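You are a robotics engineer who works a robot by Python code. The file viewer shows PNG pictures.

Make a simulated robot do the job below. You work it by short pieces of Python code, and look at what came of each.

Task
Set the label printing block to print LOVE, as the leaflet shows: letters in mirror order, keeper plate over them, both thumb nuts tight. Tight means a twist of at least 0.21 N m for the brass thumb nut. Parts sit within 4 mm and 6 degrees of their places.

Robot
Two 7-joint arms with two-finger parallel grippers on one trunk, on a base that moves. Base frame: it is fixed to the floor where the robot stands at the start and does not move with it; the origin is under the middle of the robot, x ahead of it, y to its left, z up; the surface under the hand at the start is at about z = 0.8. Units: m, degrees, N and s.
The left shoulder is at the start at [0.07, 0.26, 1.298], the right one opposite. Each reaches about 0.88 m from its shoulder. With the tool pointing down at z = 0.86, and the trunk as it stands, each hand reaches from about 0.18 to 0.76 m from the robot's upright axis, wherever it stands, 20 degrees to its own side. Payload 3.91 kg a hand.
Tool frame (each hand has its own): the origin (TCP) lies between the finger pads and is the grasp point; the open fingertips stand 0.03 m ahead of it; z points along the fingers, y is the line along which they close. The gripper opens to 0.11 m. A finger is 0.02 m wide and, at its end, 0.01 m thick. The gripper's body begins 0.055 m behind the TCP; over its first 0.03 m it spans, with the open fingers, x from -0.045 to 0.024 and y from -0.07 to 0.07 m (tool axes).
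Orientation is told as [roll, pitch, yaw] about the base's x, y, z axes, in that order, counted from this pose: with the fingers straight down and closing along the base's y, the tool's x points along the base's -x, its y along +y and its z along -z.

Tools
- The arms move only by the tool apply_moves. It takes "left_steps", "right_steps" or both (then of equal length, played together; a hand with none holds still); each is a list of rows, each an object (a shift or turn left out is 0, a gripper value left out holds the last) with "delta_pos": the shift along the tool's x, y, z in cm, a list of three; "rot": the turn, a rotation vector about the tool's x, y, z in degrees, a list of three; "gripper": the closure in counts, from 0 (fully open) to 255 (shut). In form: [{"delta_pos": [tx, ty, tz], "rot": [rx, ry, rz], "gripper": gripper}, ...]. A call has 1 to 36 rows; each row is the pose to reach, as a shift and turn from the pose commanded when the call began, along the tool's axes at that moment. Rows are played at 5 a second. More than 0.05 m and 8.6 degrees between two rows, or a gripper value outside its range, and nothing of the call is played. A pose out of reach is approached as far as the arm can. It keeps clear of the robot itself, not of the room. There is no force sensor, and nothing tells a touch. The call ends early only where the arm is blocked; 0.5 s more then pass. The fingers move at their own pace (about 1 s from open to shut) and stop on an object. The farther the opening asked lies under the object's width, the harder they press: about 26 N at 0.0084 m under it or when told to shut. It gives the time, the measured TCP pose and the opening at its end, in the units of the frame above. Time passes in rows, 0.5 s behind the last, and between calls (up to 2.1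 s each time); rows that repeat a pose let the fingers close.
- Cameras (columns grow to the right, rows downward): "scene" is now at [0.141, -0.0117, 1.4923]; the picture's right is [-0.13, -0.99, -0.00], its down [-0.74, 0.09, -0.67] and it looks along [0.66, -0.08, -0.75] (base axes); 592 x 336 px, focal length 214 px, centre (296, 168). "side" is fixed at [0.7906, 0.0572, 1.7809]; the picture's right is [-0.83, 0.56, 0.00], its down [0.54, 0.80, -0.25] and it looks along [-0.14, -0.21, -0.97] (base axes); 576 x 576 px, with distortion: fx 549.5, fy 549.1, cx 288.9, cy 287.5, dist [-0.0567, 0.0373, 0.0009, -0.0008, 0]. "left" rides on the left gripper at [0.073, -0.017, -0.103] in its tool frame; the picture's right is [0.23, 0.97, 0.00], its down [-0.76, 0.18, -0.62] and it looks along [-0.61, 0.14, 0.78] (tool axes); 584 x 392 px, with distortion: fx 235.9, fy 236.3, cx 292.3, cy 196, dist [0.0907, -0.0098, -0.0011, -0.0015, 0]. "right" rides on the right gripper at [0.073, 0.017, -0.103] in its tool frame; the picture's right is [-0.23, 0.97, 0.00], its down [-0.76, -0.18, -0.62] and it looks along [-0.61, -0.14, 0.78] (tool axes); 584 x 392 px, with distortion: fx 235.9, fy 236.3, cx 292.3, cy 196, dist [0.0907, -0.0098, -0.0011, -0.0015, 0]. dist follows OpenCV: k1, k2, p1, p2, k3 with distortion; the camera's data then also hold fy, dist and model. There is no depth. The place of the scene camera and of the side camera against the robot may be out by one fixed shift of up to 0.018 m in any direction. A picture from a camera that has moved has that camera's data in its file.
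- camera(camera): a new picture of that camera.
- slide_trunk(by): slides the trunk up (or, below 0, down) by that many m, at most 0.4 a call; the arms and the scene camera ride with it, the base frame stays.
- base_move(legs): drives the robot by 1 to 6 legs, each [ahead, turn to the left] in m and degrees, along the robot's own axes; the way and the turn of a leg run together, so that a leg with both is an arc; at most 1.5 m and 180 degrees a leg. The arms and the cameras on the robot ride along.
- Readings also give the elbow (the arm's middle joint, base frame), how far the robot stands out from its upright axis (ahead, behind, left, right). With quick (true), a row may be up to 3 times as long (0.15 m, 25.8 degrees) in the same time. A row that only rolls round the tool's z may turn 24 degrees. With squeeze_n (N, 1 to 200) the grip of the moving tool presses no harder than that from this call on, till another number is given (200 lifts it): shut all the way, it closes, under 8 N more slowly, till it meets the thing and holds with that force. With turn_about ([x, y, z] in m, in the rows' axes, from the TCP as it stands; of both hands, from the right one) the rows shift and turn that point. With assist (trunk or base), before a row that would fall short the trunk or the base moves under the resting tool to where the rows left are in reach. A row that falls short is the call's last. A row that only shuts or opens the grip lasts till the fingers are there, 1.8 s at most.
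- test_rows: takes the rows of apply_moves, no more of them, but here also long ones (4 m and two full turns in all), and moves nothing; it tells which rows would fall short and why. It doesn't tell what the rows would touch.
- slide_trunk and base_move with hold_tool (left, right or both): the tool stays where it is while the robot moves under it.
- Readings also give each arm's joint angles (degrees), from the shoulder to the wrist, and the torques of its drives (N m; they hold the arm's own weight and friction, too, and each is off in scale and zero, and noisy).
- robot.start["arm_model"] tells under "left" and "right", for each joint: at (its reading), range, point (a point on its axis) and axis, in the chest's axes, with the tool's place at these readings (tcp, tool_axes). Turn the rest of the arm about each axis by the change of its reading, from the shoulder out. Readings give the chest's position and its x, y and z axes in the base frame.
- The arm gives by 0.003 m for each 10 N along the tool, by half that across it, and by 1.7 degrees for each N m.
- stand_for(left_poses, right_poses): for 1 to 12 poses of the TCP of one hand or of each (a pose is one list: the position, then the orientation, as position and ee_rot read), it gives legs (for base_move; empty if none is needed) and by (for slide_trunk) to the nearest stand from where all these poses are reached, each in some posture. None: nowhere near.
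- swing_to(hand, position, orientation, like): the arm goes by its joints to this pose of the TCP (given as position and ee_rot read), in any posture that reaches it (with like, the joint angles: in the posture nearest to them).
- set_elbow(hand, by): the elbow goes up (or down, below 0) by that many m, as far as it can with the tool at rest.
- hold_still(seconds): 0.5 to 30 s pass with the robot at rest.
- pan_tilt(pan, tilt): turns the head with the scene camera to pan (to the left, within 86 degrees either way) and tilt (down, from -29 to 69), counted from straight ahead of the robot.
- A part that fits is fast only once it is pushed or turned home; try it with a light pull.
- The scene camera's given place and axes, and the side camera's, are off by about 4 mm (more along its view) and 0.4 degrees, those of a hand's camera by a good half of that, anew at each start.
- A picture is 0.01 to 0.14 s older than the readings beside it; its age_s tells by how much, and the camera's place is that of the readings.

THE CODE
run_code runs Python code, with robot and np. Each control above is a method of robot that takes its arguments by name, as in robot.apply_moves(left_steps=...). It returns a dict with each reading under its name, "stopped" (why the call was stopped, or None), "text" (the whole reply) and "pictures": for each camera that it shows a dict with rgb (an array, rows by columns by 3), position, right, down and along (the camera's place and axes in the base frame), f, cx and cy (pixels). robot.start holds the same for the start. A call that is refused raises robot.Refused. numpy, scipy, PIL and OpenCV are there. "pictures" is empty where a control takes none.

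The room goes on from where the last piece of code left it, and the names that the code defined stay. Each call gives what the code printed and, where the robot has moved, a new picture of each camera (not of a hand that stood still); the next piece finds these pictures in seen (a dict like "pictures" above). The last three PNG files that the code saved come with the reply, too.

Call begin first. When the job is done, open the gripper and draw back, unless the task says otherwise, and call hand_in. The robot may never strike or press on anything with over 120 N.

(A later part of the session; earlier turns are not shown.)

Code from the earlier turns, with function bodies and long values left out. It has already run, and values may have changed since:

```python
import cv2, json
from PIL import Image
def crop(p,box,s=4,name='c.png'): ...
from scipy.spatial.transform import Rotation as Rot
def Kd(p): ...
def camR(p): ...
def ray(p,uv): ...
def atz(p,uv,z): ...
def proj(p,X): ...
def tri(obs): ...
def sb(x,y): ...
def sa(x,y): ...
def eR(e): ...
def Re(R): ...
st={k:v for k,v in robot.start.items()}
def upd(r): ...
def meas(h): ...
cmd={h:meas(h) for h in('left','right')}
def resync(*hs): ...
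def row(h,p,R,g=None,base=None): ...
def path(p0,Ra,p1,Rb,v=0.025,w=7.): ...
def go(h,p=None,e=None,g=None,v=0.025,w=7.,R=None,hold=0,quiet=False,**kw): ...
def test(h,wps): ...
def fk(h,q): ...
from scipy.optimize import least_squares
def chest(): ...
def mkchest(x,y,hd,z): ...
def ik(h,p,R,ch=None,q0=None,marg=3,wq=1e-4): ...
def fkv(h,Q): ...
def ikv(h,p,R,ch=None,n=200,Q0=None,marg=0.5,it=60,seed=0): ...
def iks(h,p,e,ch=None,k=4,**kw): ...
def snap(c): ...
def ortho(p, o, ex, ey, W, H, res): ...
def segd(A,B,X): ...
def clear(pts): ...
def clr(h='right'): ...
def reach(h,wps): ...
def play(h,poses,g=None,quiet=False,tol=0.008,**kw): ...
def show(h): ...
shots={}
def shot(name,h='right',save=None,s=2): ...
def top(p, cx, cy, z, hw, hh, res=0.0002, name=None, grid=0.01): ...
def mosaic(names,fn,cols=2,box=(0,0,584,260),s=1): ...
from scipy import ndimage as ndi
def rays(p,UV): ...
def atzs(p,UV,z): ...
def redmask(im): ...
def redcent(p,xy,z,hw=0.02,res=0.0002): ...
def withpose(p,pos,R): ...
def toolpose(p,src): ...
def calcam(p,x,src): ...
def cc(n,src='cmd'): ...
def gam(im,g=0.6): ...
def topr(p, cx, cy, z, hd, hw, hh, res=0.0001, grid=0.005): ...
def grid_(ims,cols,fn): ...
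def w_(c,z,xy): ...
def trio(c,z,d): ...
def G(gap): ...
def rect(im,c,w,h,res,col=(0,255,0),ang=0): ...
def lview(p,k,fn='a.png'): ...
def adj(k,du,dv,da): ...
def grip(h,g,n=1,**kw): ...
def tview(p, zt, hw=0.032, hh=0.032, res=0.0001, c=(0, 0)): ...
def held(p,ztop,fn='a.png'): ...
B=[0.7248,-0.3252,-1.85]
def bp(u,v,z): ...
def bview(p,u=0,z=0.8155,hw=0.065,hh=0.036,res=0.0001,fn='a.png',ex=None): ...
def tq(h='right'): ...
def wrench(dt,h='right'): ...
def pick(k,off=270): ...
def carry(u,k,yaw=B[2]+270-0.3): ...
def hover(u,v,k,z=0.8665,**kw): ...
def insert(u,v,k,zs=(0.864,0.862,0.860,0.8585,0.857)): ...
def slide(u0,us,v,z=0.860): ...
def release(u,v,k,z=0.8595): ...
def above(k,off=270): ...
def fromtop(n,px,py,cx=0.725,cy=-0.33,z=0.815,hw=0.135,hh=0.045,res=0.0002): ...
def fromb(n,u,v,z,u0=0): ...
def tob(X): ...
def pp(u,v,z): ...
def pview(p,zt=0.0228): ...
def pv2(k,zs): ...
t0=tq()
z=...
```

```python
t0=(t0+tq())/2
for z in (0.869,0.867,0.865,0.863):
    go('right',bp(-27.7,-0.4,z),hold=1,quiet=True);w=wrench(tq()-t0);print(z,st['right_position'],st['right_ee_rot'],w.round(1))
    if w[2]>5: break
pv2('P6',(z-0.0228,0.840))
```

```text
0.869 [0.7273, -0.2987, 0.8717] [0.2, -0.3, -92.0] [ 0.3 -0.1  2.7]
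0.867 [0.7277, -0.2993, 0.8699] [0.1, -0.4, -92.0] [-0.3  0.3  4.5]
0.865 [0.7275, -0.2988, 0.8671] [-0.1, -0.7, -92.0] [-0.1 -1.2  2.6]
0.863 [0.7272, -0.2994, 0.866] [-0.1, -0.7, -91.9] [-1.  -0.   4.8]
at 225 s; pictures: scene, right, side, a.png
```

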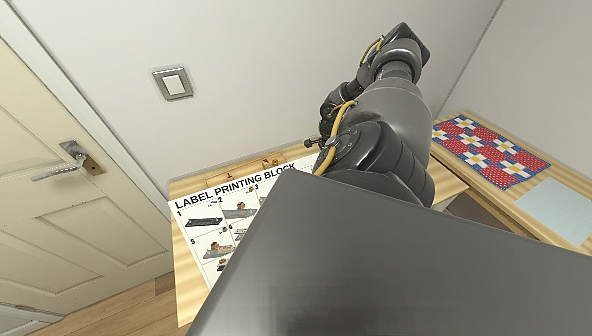

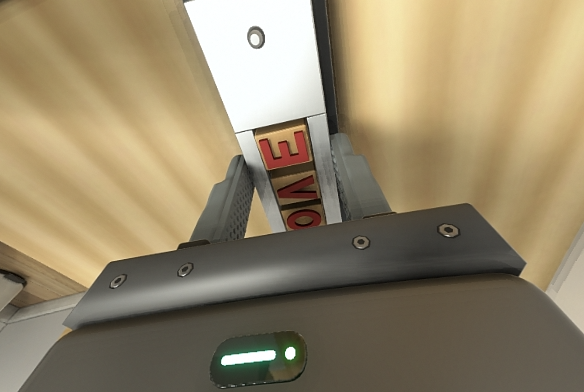

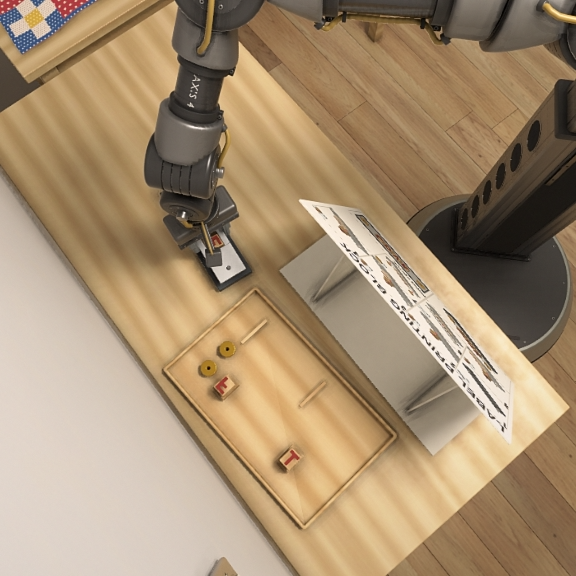

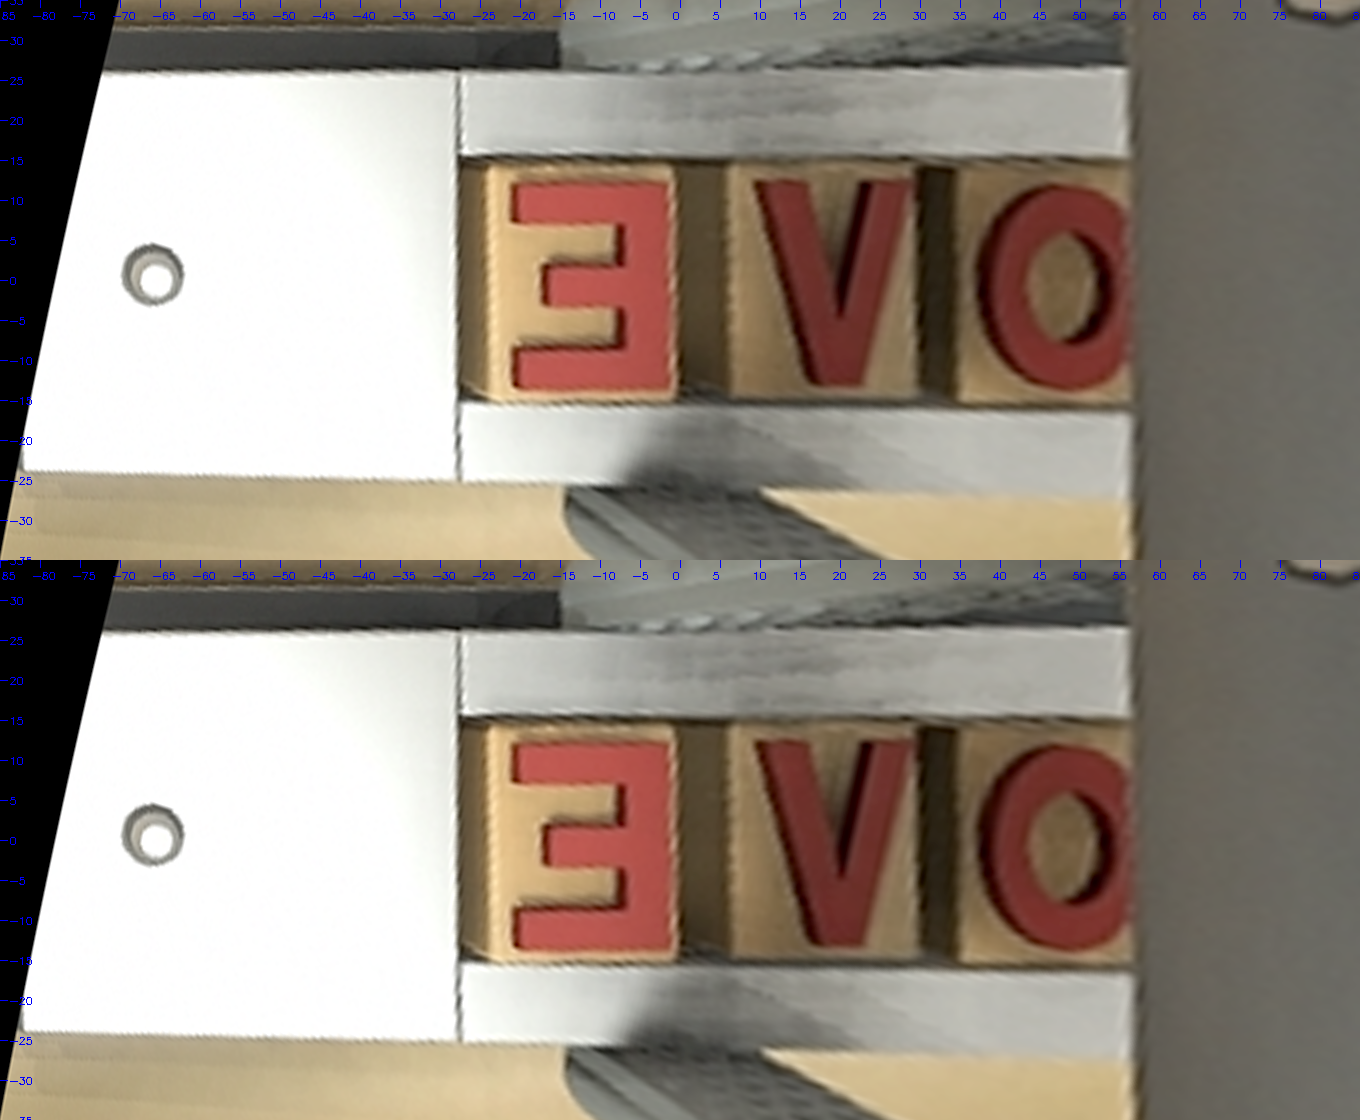

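```python
for u in (-27.2,-26.7,-26.2):
    go('right',bp(u,-0.4,0.8635),hold=1,quiet=True);w=wrench(tq()-t0);print(u,st['right_position'],st['right_ee_rot'],w.round(1),(tq()-t0)[4:].round(2))
pv2('P7',(0.8635-0.0228,))
s=snap('side');crop(s,(150,160,270,300),7,'b.png')
```

```text
-27.2 [0.7272, -0.2995, 0.8662] [0.1, -0.5, -91.9] [ 1.1 -0.6  0.8] [ 0.14  0.06 -0.04]
-26.7 [0.7283, -0.298, 0.8661] [0.0, -0.3, -91.8] [1.9 1.4 0.5] [-0.33 -0.04  0.04]
-26.2 [0.7283, -0.298, 0.8661] [0.0, -0.3, -91.8] [1.8 0.6 0.6] [-0.26  0.09 -0.05]
at 227 s; pictures: scene, side, a.png, b.png
```

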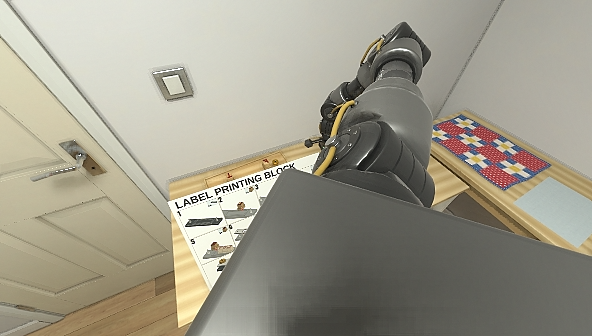

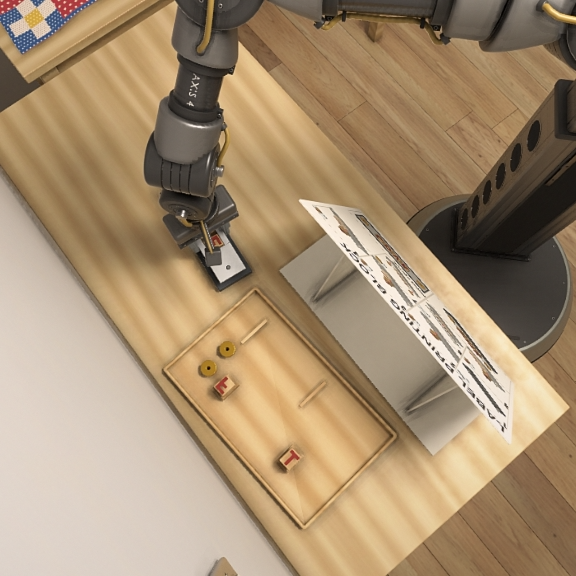

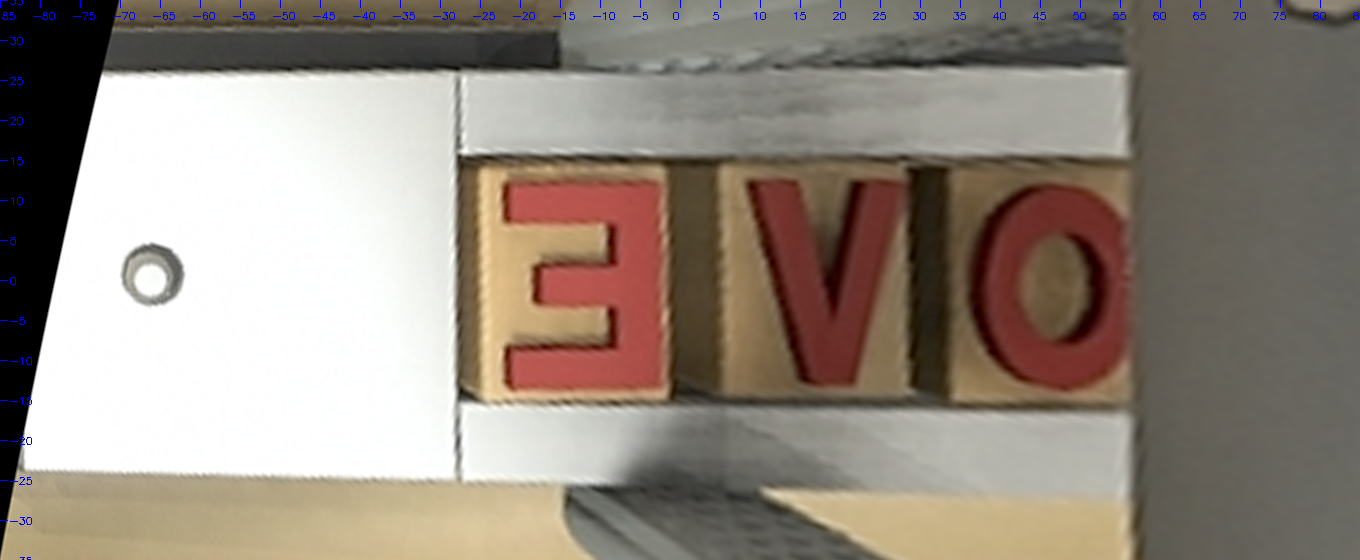

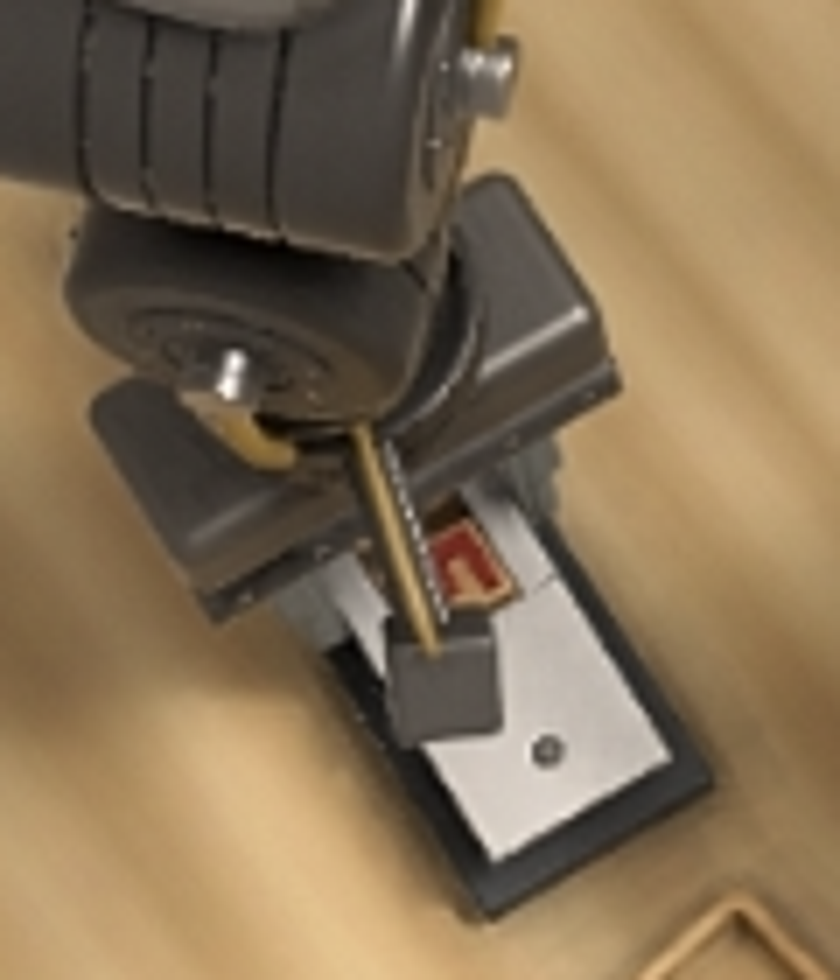

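```python
def ptilt(p):
    res=0.000125;im=tview(p,0.0228,0.085,0.035,res,).astype(float)
    sat=im[...,0]-im[...,2];out=[]
    for u0,u1 in((-78,-62),(38,54)):
        pr=sat[:,int((85+u0)*8):int((85+u1)*8)].mean(1);seg=pr[int((35+21)*8):int((35+31)*8)]
        th=(seg[:8].mean()+seg[-8:].mean())/2;i=np.argmax(seg>th);x=i-1+(th-seg[i-1])/(seg[i]-seg[i-1])
        out.append(-21-x/8)
    h=[125.8*(19.4+25.8)/(19.4-v) for v in out]
    return np.round(out,2),round(np.degrees(np.arctan((h[0]-h[1])/116)),2)
for k in('P4','P5','P6','P7'): print(k,ptilt(shots[k]))
go('right',bp(-26.4,-0.4,0.8615),hold=1);print(wrench(tq()-t0).round(1),ptilt(shot('P8')))
```

```text
P4 (array([-25.74, -26.09]), np.float64(0.49))
P5 (array([-25.81, -26.11]), np.float64(0.41))
P6 (array([-24.31, -27.16]), np.float64(3.93))
P7 (array([-24.27, -27.21]), np.float64(4.05))
right t 227.3 p [0.7271, -0.2983, 0.8627] e [0.0, -0.1, -92.0] gap 0.0512 q [  41   95  -96   89  -35    4 -134] clr 0.105 err mm [1.8 0.5 1.2] deg [-0.1   0.    0.05]
[-1.3  1.2  1.6] (array([-24.98, -27.19]), np.float64(3.01))
at 227 s; pictures: scene, right, side
```

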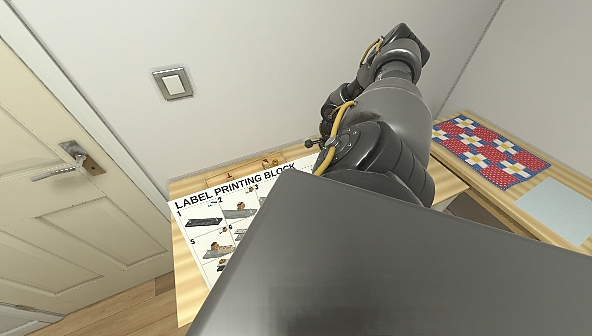

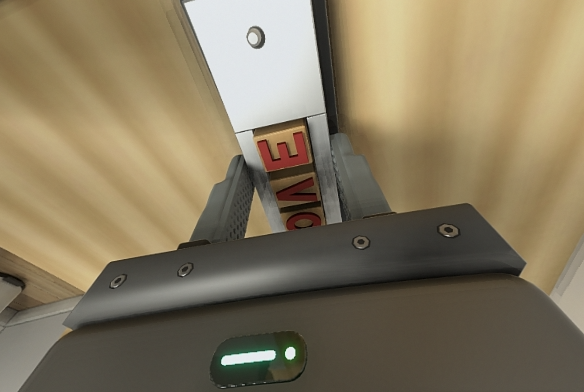

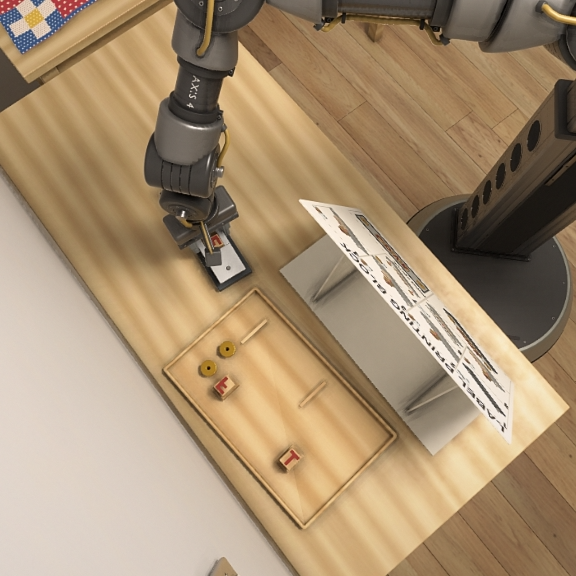

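```python
for z in (0.8595,0.8575,0.8555,0.8535,0.8515,0.8495,0.8475,0.8455):
    go('right',bp(-27.0,-0.4,z),hold=1,quiet=True);w=wrench(tq()-t0);e,a=ptilt(shot('P9'));print(z,st['right_position'],st['right_ee_rot'],w.round(1),e,a)
    if w[2]>6 or a>3.9: break
pv2('P9',(z-0.0228,))
```

```text
0.8595 [0.7267, -0.299, 0.8616] [0.0, -0.1, -92.0] [ 1.3  0.4 -0.5] [-25.16 -27.2 ] 2.75
0.8575 [0.7267, -0.2994, 0.8588] [0.0, -0.1, -91.9] [ 1.7  0.4 -0.8] [-25.84 -27.19] 1.79
0.8555 [0.7278, -0.3001, 0.8557] [0.0, -0.1, -91.9] [0.3 0.9 0.8] [-26.59 -27.22] 0.83
0.8535 [0.7272, -0.2998, 0.8554] [0.1, 0.0, -91.9] [-0.4  1.4  1.7] [-26.53 -27.21] 0.89
0.8515 [0.727, -0.3001, 0.8542] [0.1, 0.4, -92.0] [-0.   3.   6.6] [-26.86 -27.16] 0.39
at 230 s; pictures: scene, right, side, a.png
```

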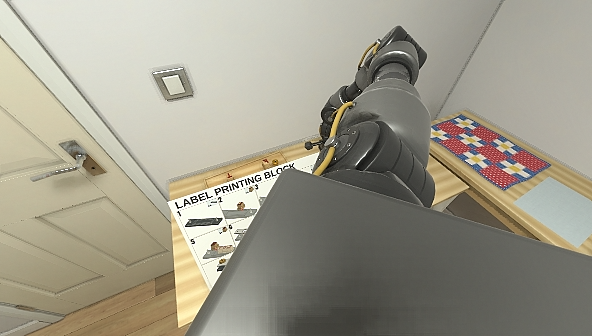

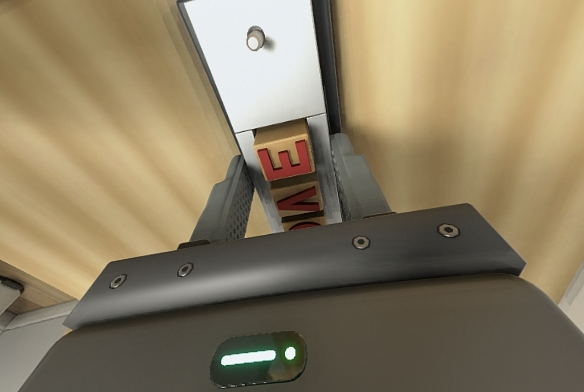

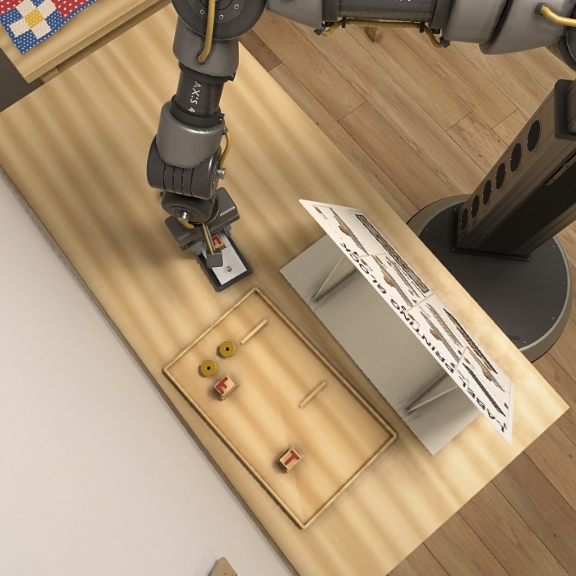

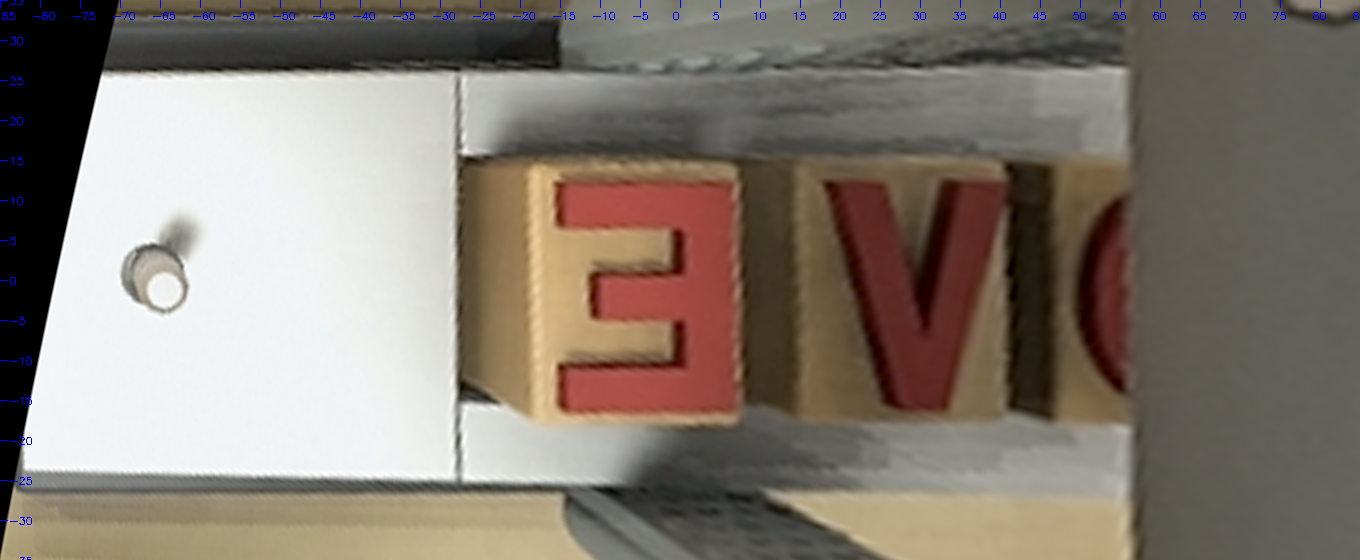

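```python
go('right',bp(-27.4,-0.4,0.853),hold=1)
grip('right',255,3,squeeze_n=8)
for z in (0.8515,0.850,0.8485,0.847,0.8455):
    go('right',bp(-27.4,-0.4,z),hold=1,quiet=True);w=wrench(tq()-t0);print(z,st['right_position'],st['right_ee_rot'],w.round(1))
    if w[2]>6: break
pv2('P10',(z-0.0228,))
```

```text
right t 230.6 p [0.7271, -0.3003, 0.8546] e [0.1, 0.0, -92.0] gap 0.0512 q [  40   94  -96   88  -33    4 -133] clr 0.103 err mm [ 1.8 -2.5  1.6] deg [-0.   -0.1   0.05]
gap 0.0515 t 231.3
0.8515 [0.727, -0.2992, 0.8515] [0.0, 0.1, -91.9] [0.4 1.3 0.9]
0.85 [0.7288, -0.2997, 0.8521] [0.0, 0.1, -91.9] [ 1.2  1.  -0.3]
0.8485 [0.7289, -0.2997, 0.8516] [0.0, 0.1, -91.9] [-0.3  1.2  4.1]
0.847 [0.7282, -0.2993, 0.85] [0.0, -0.3, -91.8] [ 1.2 -0.3  4.5]
0.8455 [0.7282, -0.2993, 0.85] [0.0, -0.4, -91.9] [ 1.3 -0.2  6.3]
at 234 s; pictures: scene, right, side, a.png
```

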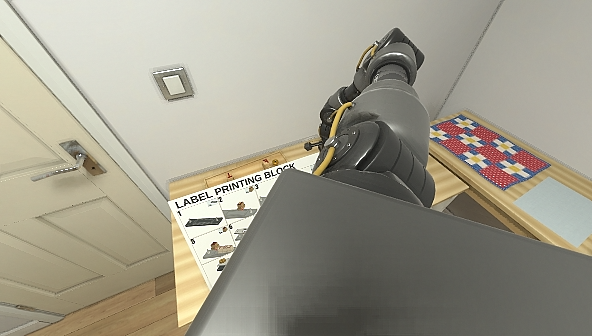

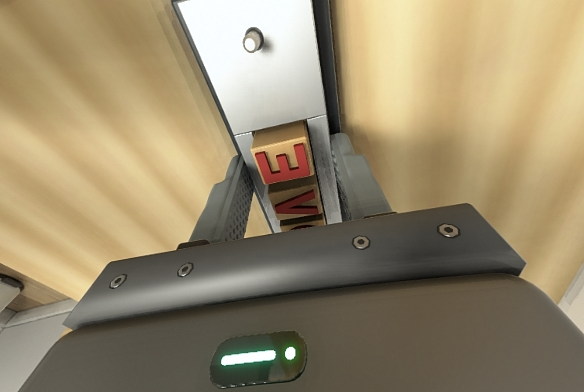

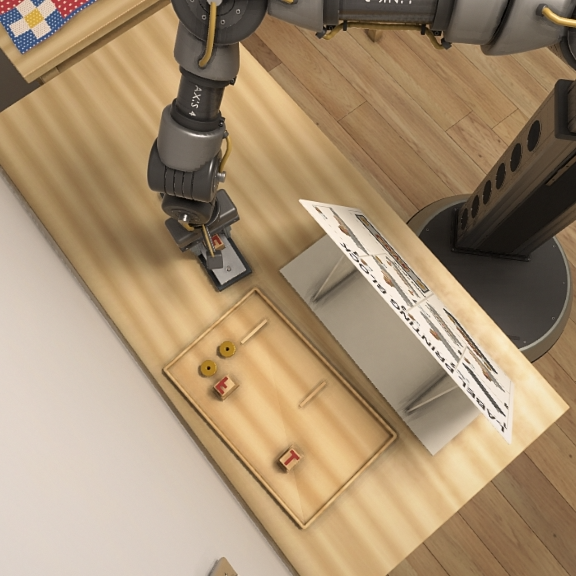

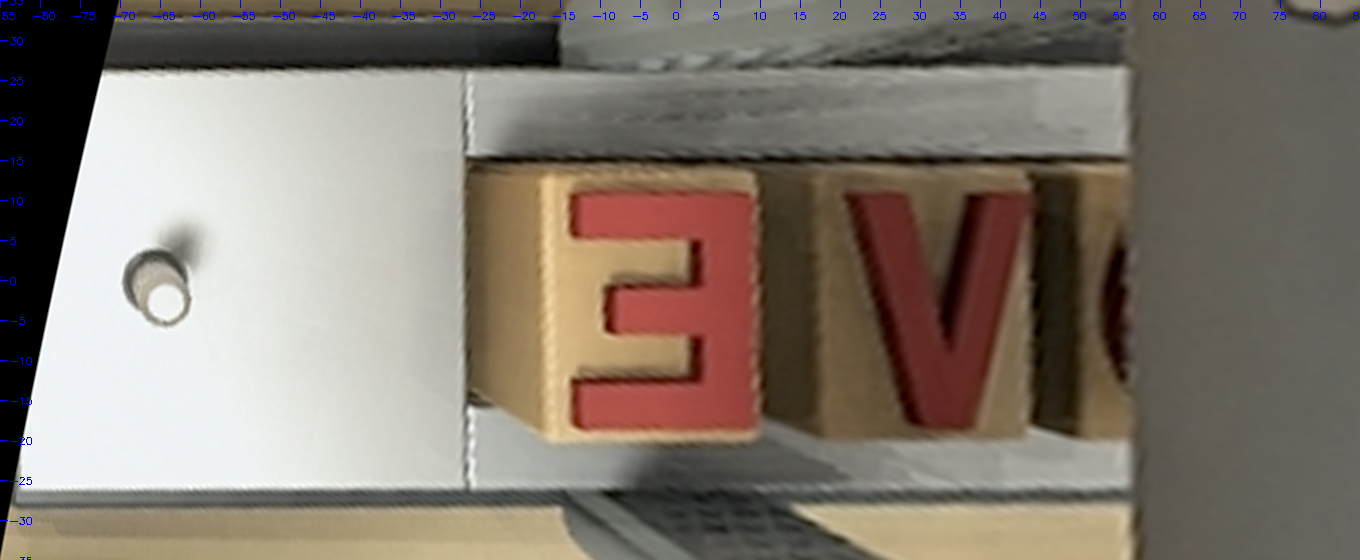

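```python
go('right',bp(-27.4,-0.4,0.8485),hold=1,quiet=True)
grip('right',G(0.075),2,squeeze_n=200)
go('right',bp(-27.4,-0.4,0.92),v=0.012,quiet=True)
go('right',(0.69,-0.325,0.92),(0,0,180),w=8.4,hold=3)
p=shot('row2');im=gam(topr(cc(p),*B[:2],0.8265,B[2],0.12,0.04,0.00018),0.8);Image.fromarray(im).save('a.png')
crop(p,(110,0,450,170),4,'c.png')
NT=dict(a=[0.808,-0.116,0],b=[0.853,-0.107,0])
grid_([topr(cc(n),*NT[k][:2],0.813,0,0.022,0.022,0.000135) for k in 'ab' for n in ('c1','c6','t0','c4')],4,'b.png')
```

```text
gap 0.0748 t 235.8
right t 240.3 p [0.693, -0.3257, 0.9228] e [0.3, 0.1, -179.8] gap 0.0748 q [  51  106 -100  100  -41    2  -48] clr 0.104 err mm [ 3.  -0.7  2.8] deg [-0.3 -0.1  0.2]
at 240 s; pictures: scene, right, side, a.png, c.png, b.png
```

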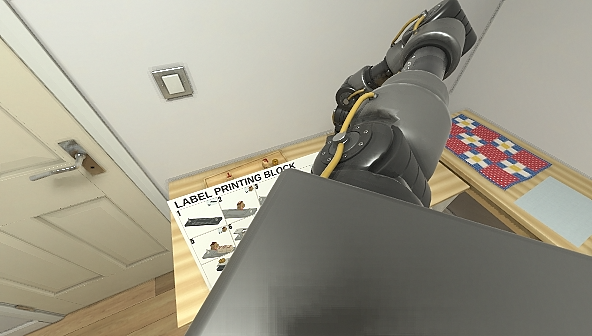

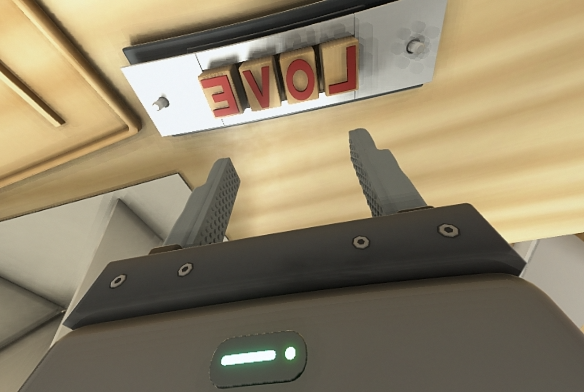

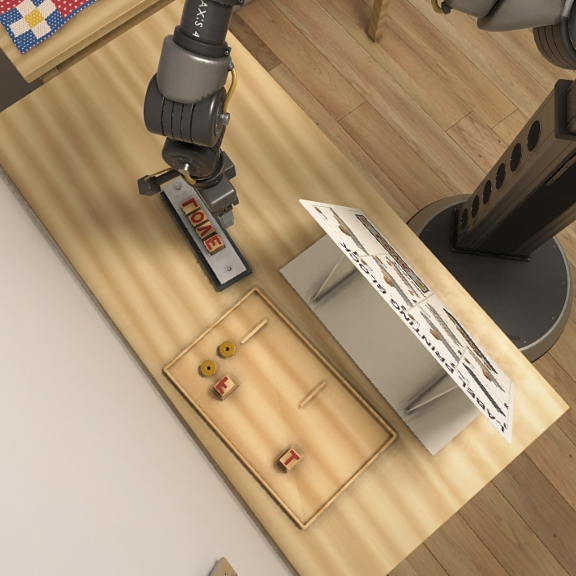

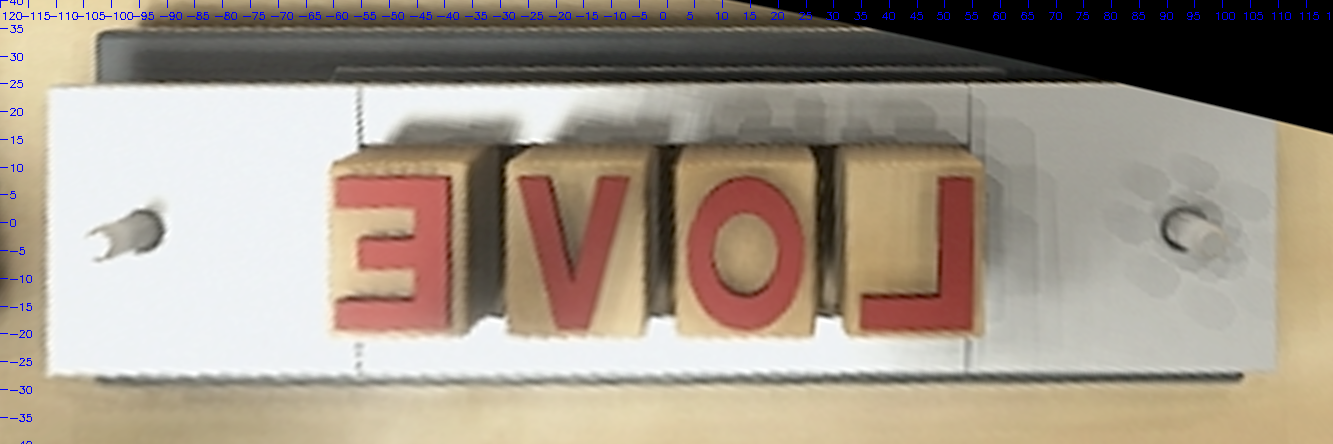

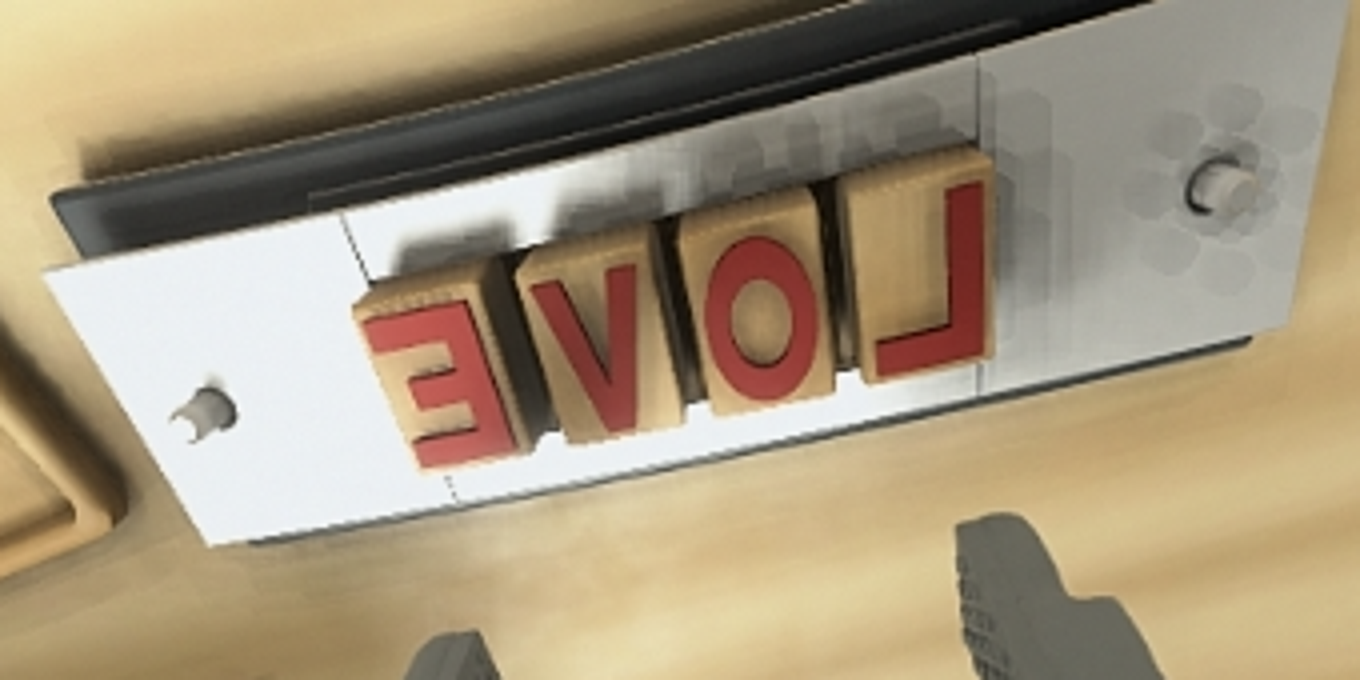

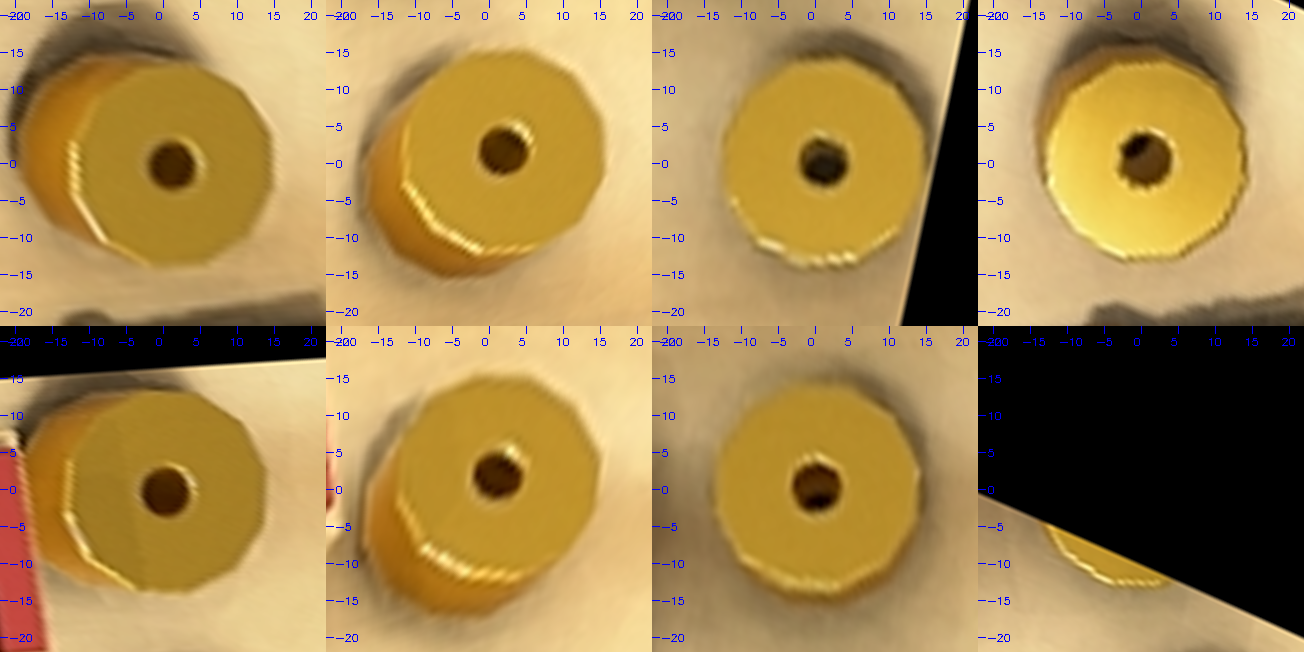

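```python
print(trio(NT['a'],0.813,dict(c1=(1.5,-0.3),c6=(2.1,1.7),t0=(1.3,0.3),c4=(0.7,0.5))))
NT['a']=[0.8085,-0.1172,0];NT['b']=[0.8533,-0.1073,0]
go('right',(0.78,-0.2,0.92),(0,0,200),g=G(0.04),w=8.4,quiet=True)
go('right',(*NT['a'][:2],0.90),(0,0,210),quiet=True)
go('right',(*NT['a'][:2],0.857),v=0.012,hold=3)
def poly(im,c,r,ang,res,col=(0,255,0)):
    H,W=im.shape[:2];a=np.radians(ang+15+30*np.arange(12));P_=np.c_[np.cos(a),np.sin(a)]*r/np.cos(np.radians(15))+c
    pts=np.c_[W/2+P_[:,0]/1000/res,H/2-P_[:,1]/1000/res];cv2.polylines(im,[np.round(pts*16).astype(np.int32)],True,col,1,cv2.LINE_AA,4);return im
def nview(k,z,fn='a.png',c=(0,0),ang=0):
    p=shot(k) if isinstance(k,str) else k;res=0.00008;zt=p['cmd'][0][2]-z
    a=tview(p,zt,0.025,0.025,res);b=poly(a.copy(),np.array(c),13.5,ang,res);cv2.circle(b,(int(312+c[0]/0.08),int(312-c[1]/0.08)),int(3.5/0.08),(0,255,0),1);grid_([a,b],2,fn)
nview('Na0',0.8145)
```

```text
(array([ 0.8085, -0.1169,  0.8143]), [array([ 0.9, -0.5]), array([ 0.5, -0.7]), array([-0.2,  0.7]), array([0.7, 0.2])])
right t 245.1 p [0.8095, -0.1197, 0.8589] e [0.0, -0.1, -150.0] gap 0.0397 q [ 55  73 -85  73 -60  -1 -72] clr 0.108 err mm [ 1.  -2.5  1.9] deg [-0.05  0.09 -0.  ]
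at 245 s; pictures: scene, right, side, a.png
```

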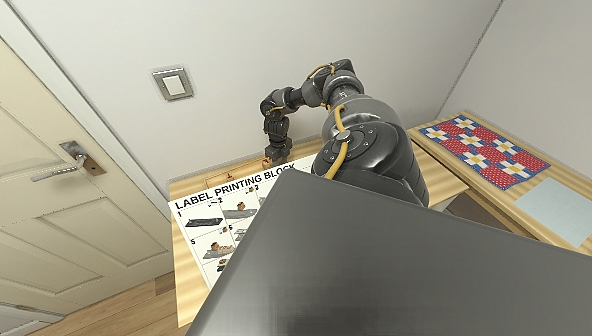

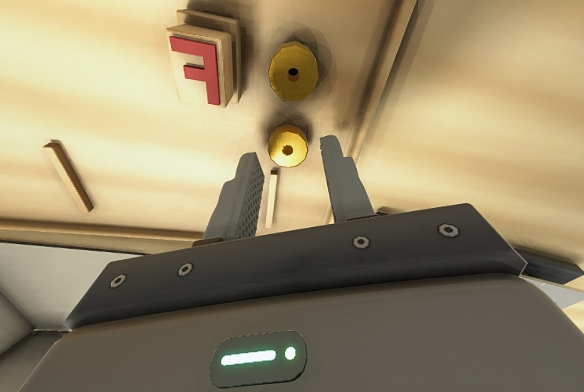

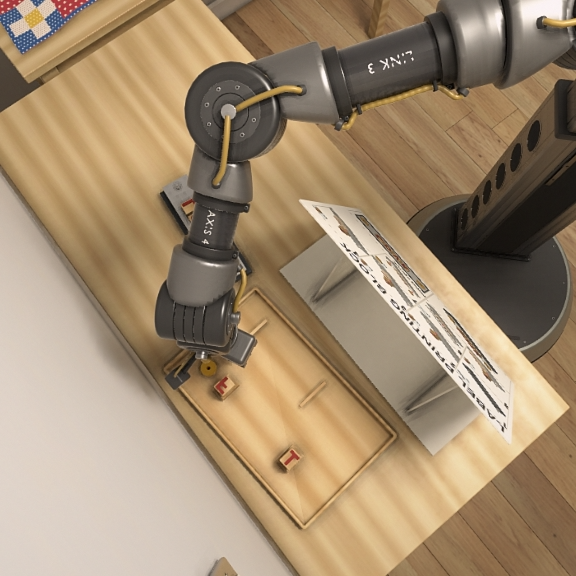

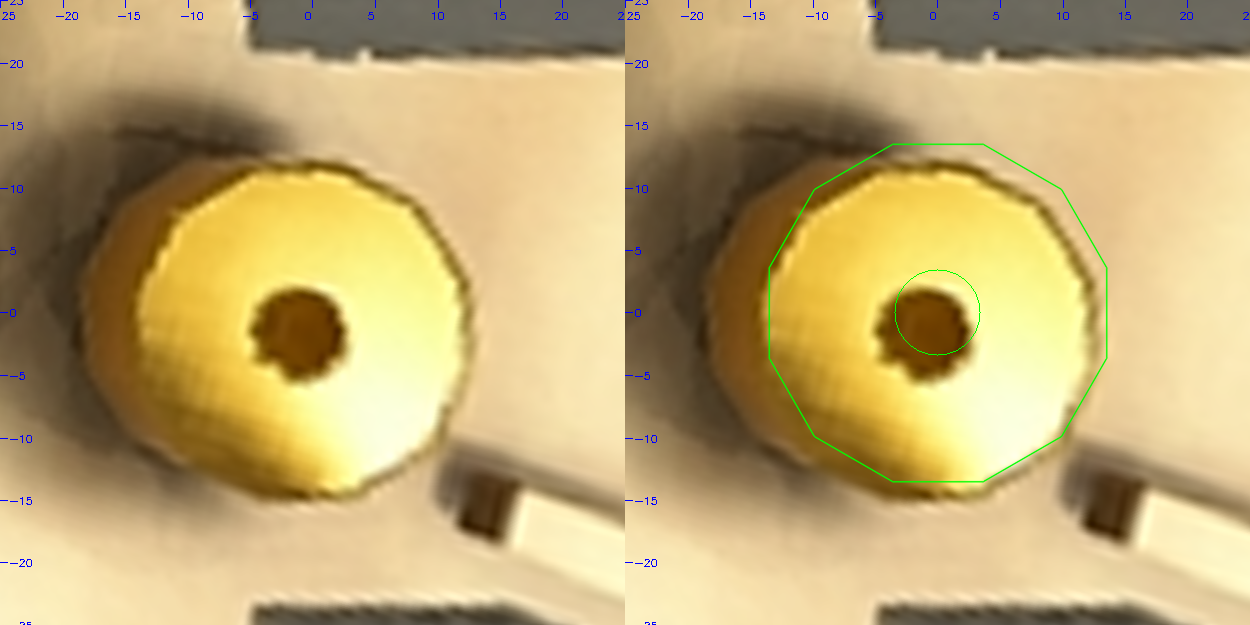

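```python
def tmove(du,dv,z=None,dyaw=0,**kw):
    p,R=cmd['right'];q=p+R@np.array([-du,dv,0])/1000
    if z is not None: q[2]=z
    return go('right',q,R=Rot.from_euler('z',dyaw,degrees=True).as_matrix()@R,**kw)
tmove(-0.5,-1.3,0.85,3,quiet=True);tmove(0,0,0.836,v=0.005,hold=3);nview('Na1',0.8145)
```

```text
right t 246.9 p [0.8089, -0.1177, 0.8364] e [0.0, -0.1, -147.0] gap 0.0397 q [ 53  71 -86  70 -57  -1 -76] clr 0.096 err mm [ 0.6 -1.9  0.4] deg [-0.05  0.08 -0.  ]
at 247 s; pictures: scene, right, side, a.png
```

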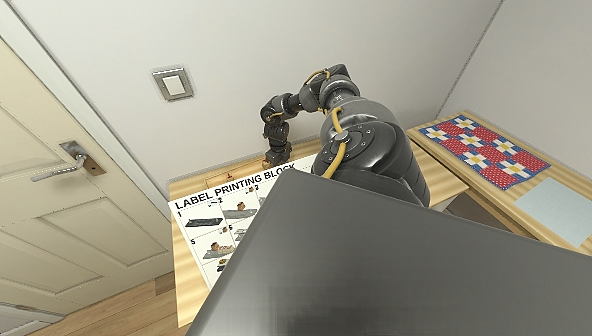

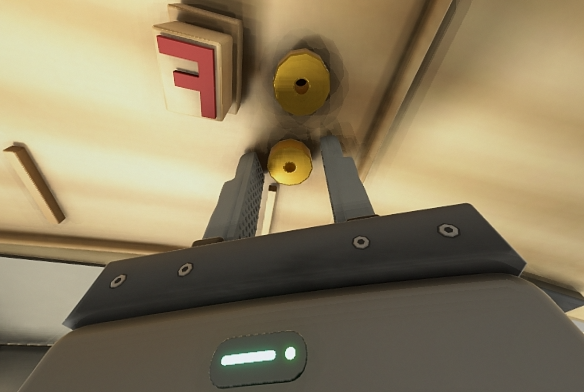

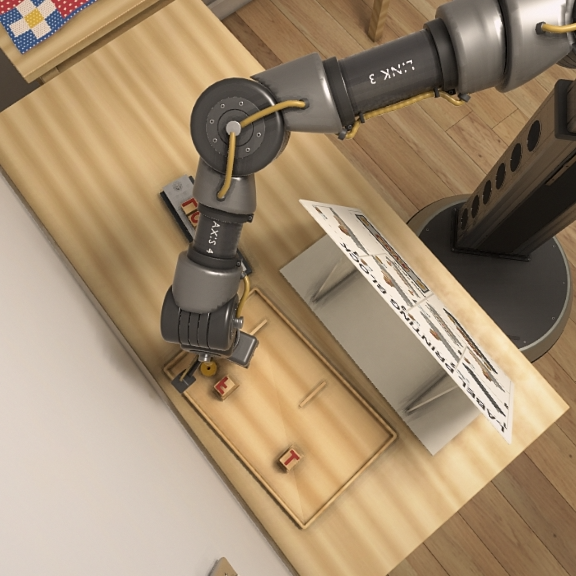

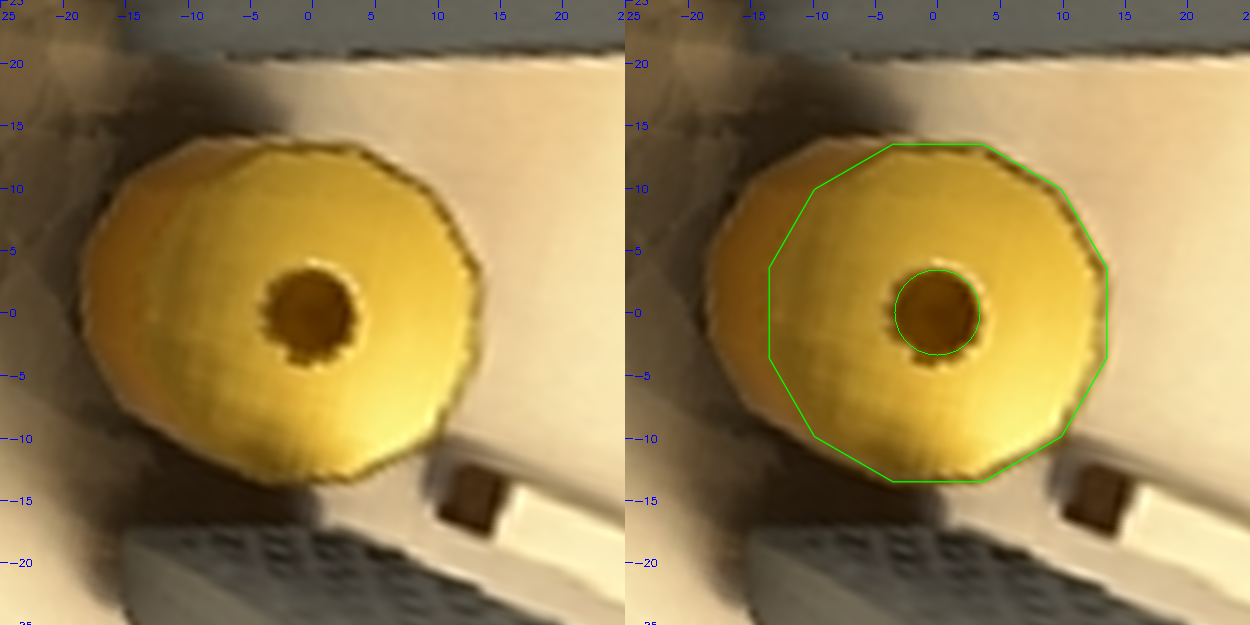

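```python
def nutfit(p,zt,c0=(0,0),amax=88,r0=13.55):
    res=0.0001;im=tview(p,zt,0.025,0.025,res,).astype(float)
    f=im[...,2]/(im[...,0]+1);f=ndi.gaussian_filter(f,2);c=np.array(c0,float)
    for it in range(2):
        pts=[]
        for a in np.radians(np.arange(-amax,amax+1,2.)):
            r=np.arange(10.5,16.5,0.05);X=c[0]+r*np.cos(a);Y=c[1]+r*np.sin(a)
            s=ndi.map_coordinates(f,[250-Y*10,250+X*10],order=1);th=(s[:12].mean()+s[-12:].mean())/2
            if s[-12:].mean()-s[:12].mean()<0.1: continue
            i=np.where(s<th)[0].max();pts.append((X[i],Y[i]))
        pts=np.array(pts)
        def g(x):
            d=pts-x[:2];a=np.degrees(np.arctan2(d[:,1],d[:,0]))-x[2];a=(a+15)%30-15
            return np.linalg.norm(d,axis=1)*np.cos(np.radians(a))-r0
        s=min((least_squares(g,[*c,a0],loss='soft_l1',f_scale=0.15) for a0 in(-10,0,10)),key=lambda s:s.cost);c=s.x[:2]
    return np.round([*c,(s.x[2]+15)%30-15],2),round(np.sqrt(np.mean(s.fun**2)),2)
print(nutfit(shots['Na1'],0.0215))
pa=cmd['right'][0].copy();ya=213
tmove(0,0,0.852,v=0.006,quiet=True)
ax=[]
for y in (273,213,153,93,33,-20,33,93,153,213):
    go('right',e=(0,0,y),w=20,hold=2,quiet=True);f=nutfit(shot('ax%d'%len(ax)),0.852-0.8145);ax.append((y,f[0]));print(y,f,st['right_position'],st['right_ee_rot'],np.round(st['right_joint angles']))
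```

```text
(array([ 0.06, -0.26,  0.72]), np.float64(0.25))
273 (array([ 0.62,  0.55, -2.52]), np.float64(0.48)) [0.8089, -0.1166, 0.8538] [-0.1, -0.2, -86.5] [  59.   73.  -92.   74.  -57.   -0. -134.]
213 (array([0.55, 0.13, 0.25]), np.float64(0.12)) [0.8091, -0.1169, 0.8536] [-0.1, -0.2, -147.0] [ 56.  73. -87.  73. -59.  -1. -75.]
Traceback (most recent call last):
  File "code67", line 23, in <module>
    go('right',e=(0,0,y),w=20,hold=2,quiet=True);f=nutfit(shot('ax%d'%len(ax)),0.852-0.8145);ax.append((y,f[0]));print(y,f,st['right_position'],st['right_ee_rot'],np.round(st['right_joint angles']))
                                                   ~~~~~~^^^^^^^^^^^^^^^^^^^^^^^^^^^^^^^^^^^
  File "code67", line 16, in nutfit
    s=min((least_squares(g,[*c,a0],loss='soft_l1',f_scale=0.15) for a0 in(-10,0,10)),key=lambda s:s.cost);c=s.x[:2]
  File "code67", line 16, in <genexpr>
    s=min((least_squares(g,[*c,a0],loss='soft_l1',f_scale=0.15) for a0 in(-10,0,10)),key=lambda s:s.cost);c=s.x[:2]
           ~~~~~~~~~~~~~^^^^^^^^^^^^^^^^^^^^^^^^^^^^^^^^^^^^^^^
  File "code67", line 14, in g
    d=pts-x[:2];a=np.degrees(np.arctan2(d[:,1],d[:,0]))-x[2];a=(a+15)%30-15
      ~~~^~~~~~
ValueError: operands could not be broadcast together with shapes (0,) (2,)
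at 251 s; pictures: scene, right, side
```

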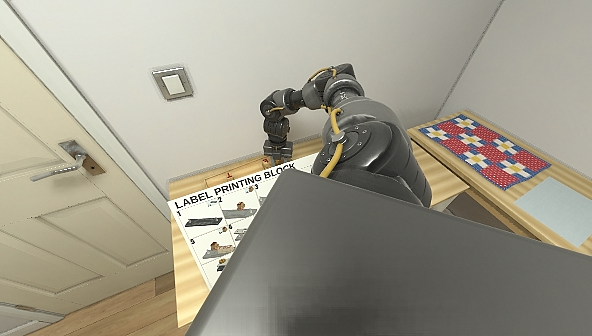

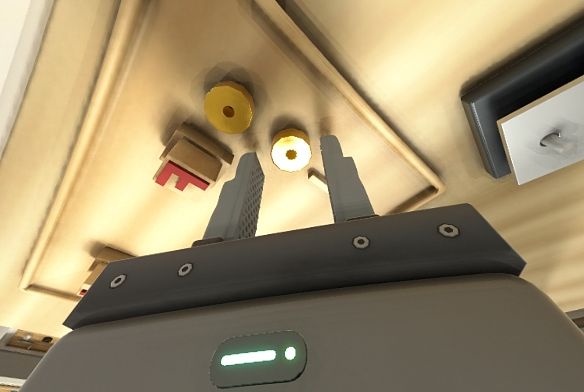

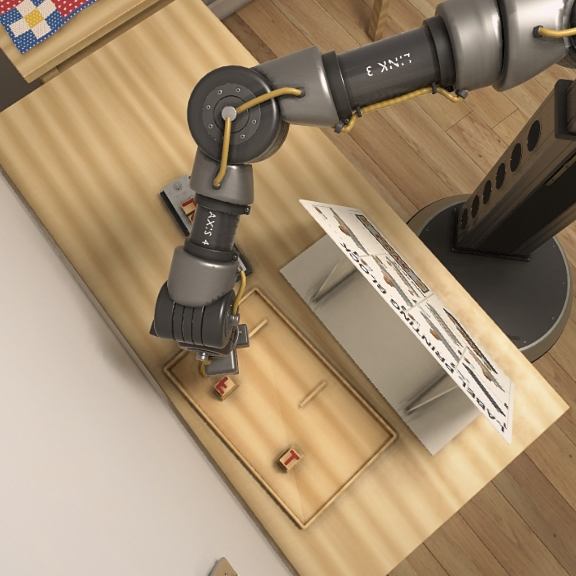

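```python
for i,y in enumerate((93,33,-27,33,93,153,213)):
    go('right',e=(0,0,y),w=20,hold=2,quiet=True);shot('ax%d'%(i+3));print(y,st['right_position'],st['right_ee_rot'],np.round(st['right_joint angles']))
ims=[]
for i in range(10):
    a=tview(shots['ax%d'%i],0.0375,0.016,0.016,0.0001);poly(a,np.zeros(2),13.55,0,0.0001);cv2.drawMarker(a,(160,160),(0,255,0),cv2.MARKER_CROSS,90,1);ims.append(a)
grid_(ims,4,'a.png')
```

```text
93 [0.8091, -0.1178, 0.8524] [-0.3, 0.1, 93.0] [ 44.  72. -68.  72. -64.  -6.  41.]
33 [0.8084, -0.1172, 0.8534] [-0.2, 0.1, 33.0] [ 39.  71. -60.  70. -67.  -8.  99.]
-27 [0.8107, -0.1164, 0.8533] [-0.3, 0.0, -26.9] [ 36.  70. -54.  70. -70. -10. 158.]
33 [0.809, -0.1175, 0.8534] [-0.2, 0.2, 33.0] [ 40.  71. -61.  71. -67.  -8.  99.]
93 [0.8094, -0.1177, 0.8532] [-0.1, 0.1, 93.3] [ 44.  72. -68.  71. -65.  -6.  41.]
153 [0.8099, -0.1185, 0.8531] [0.0, -0.2, 153.2] [ 50.  72. -78.  72. -62.  -3. -17.]
213 [0.8112, -0.1166, 0.8535] [-0.1, -0.1, -146.9] [ 55.  73. -85.  73. -60.  -1. -76.]
at 260 s; pictures: scene, right, side, a.png
```

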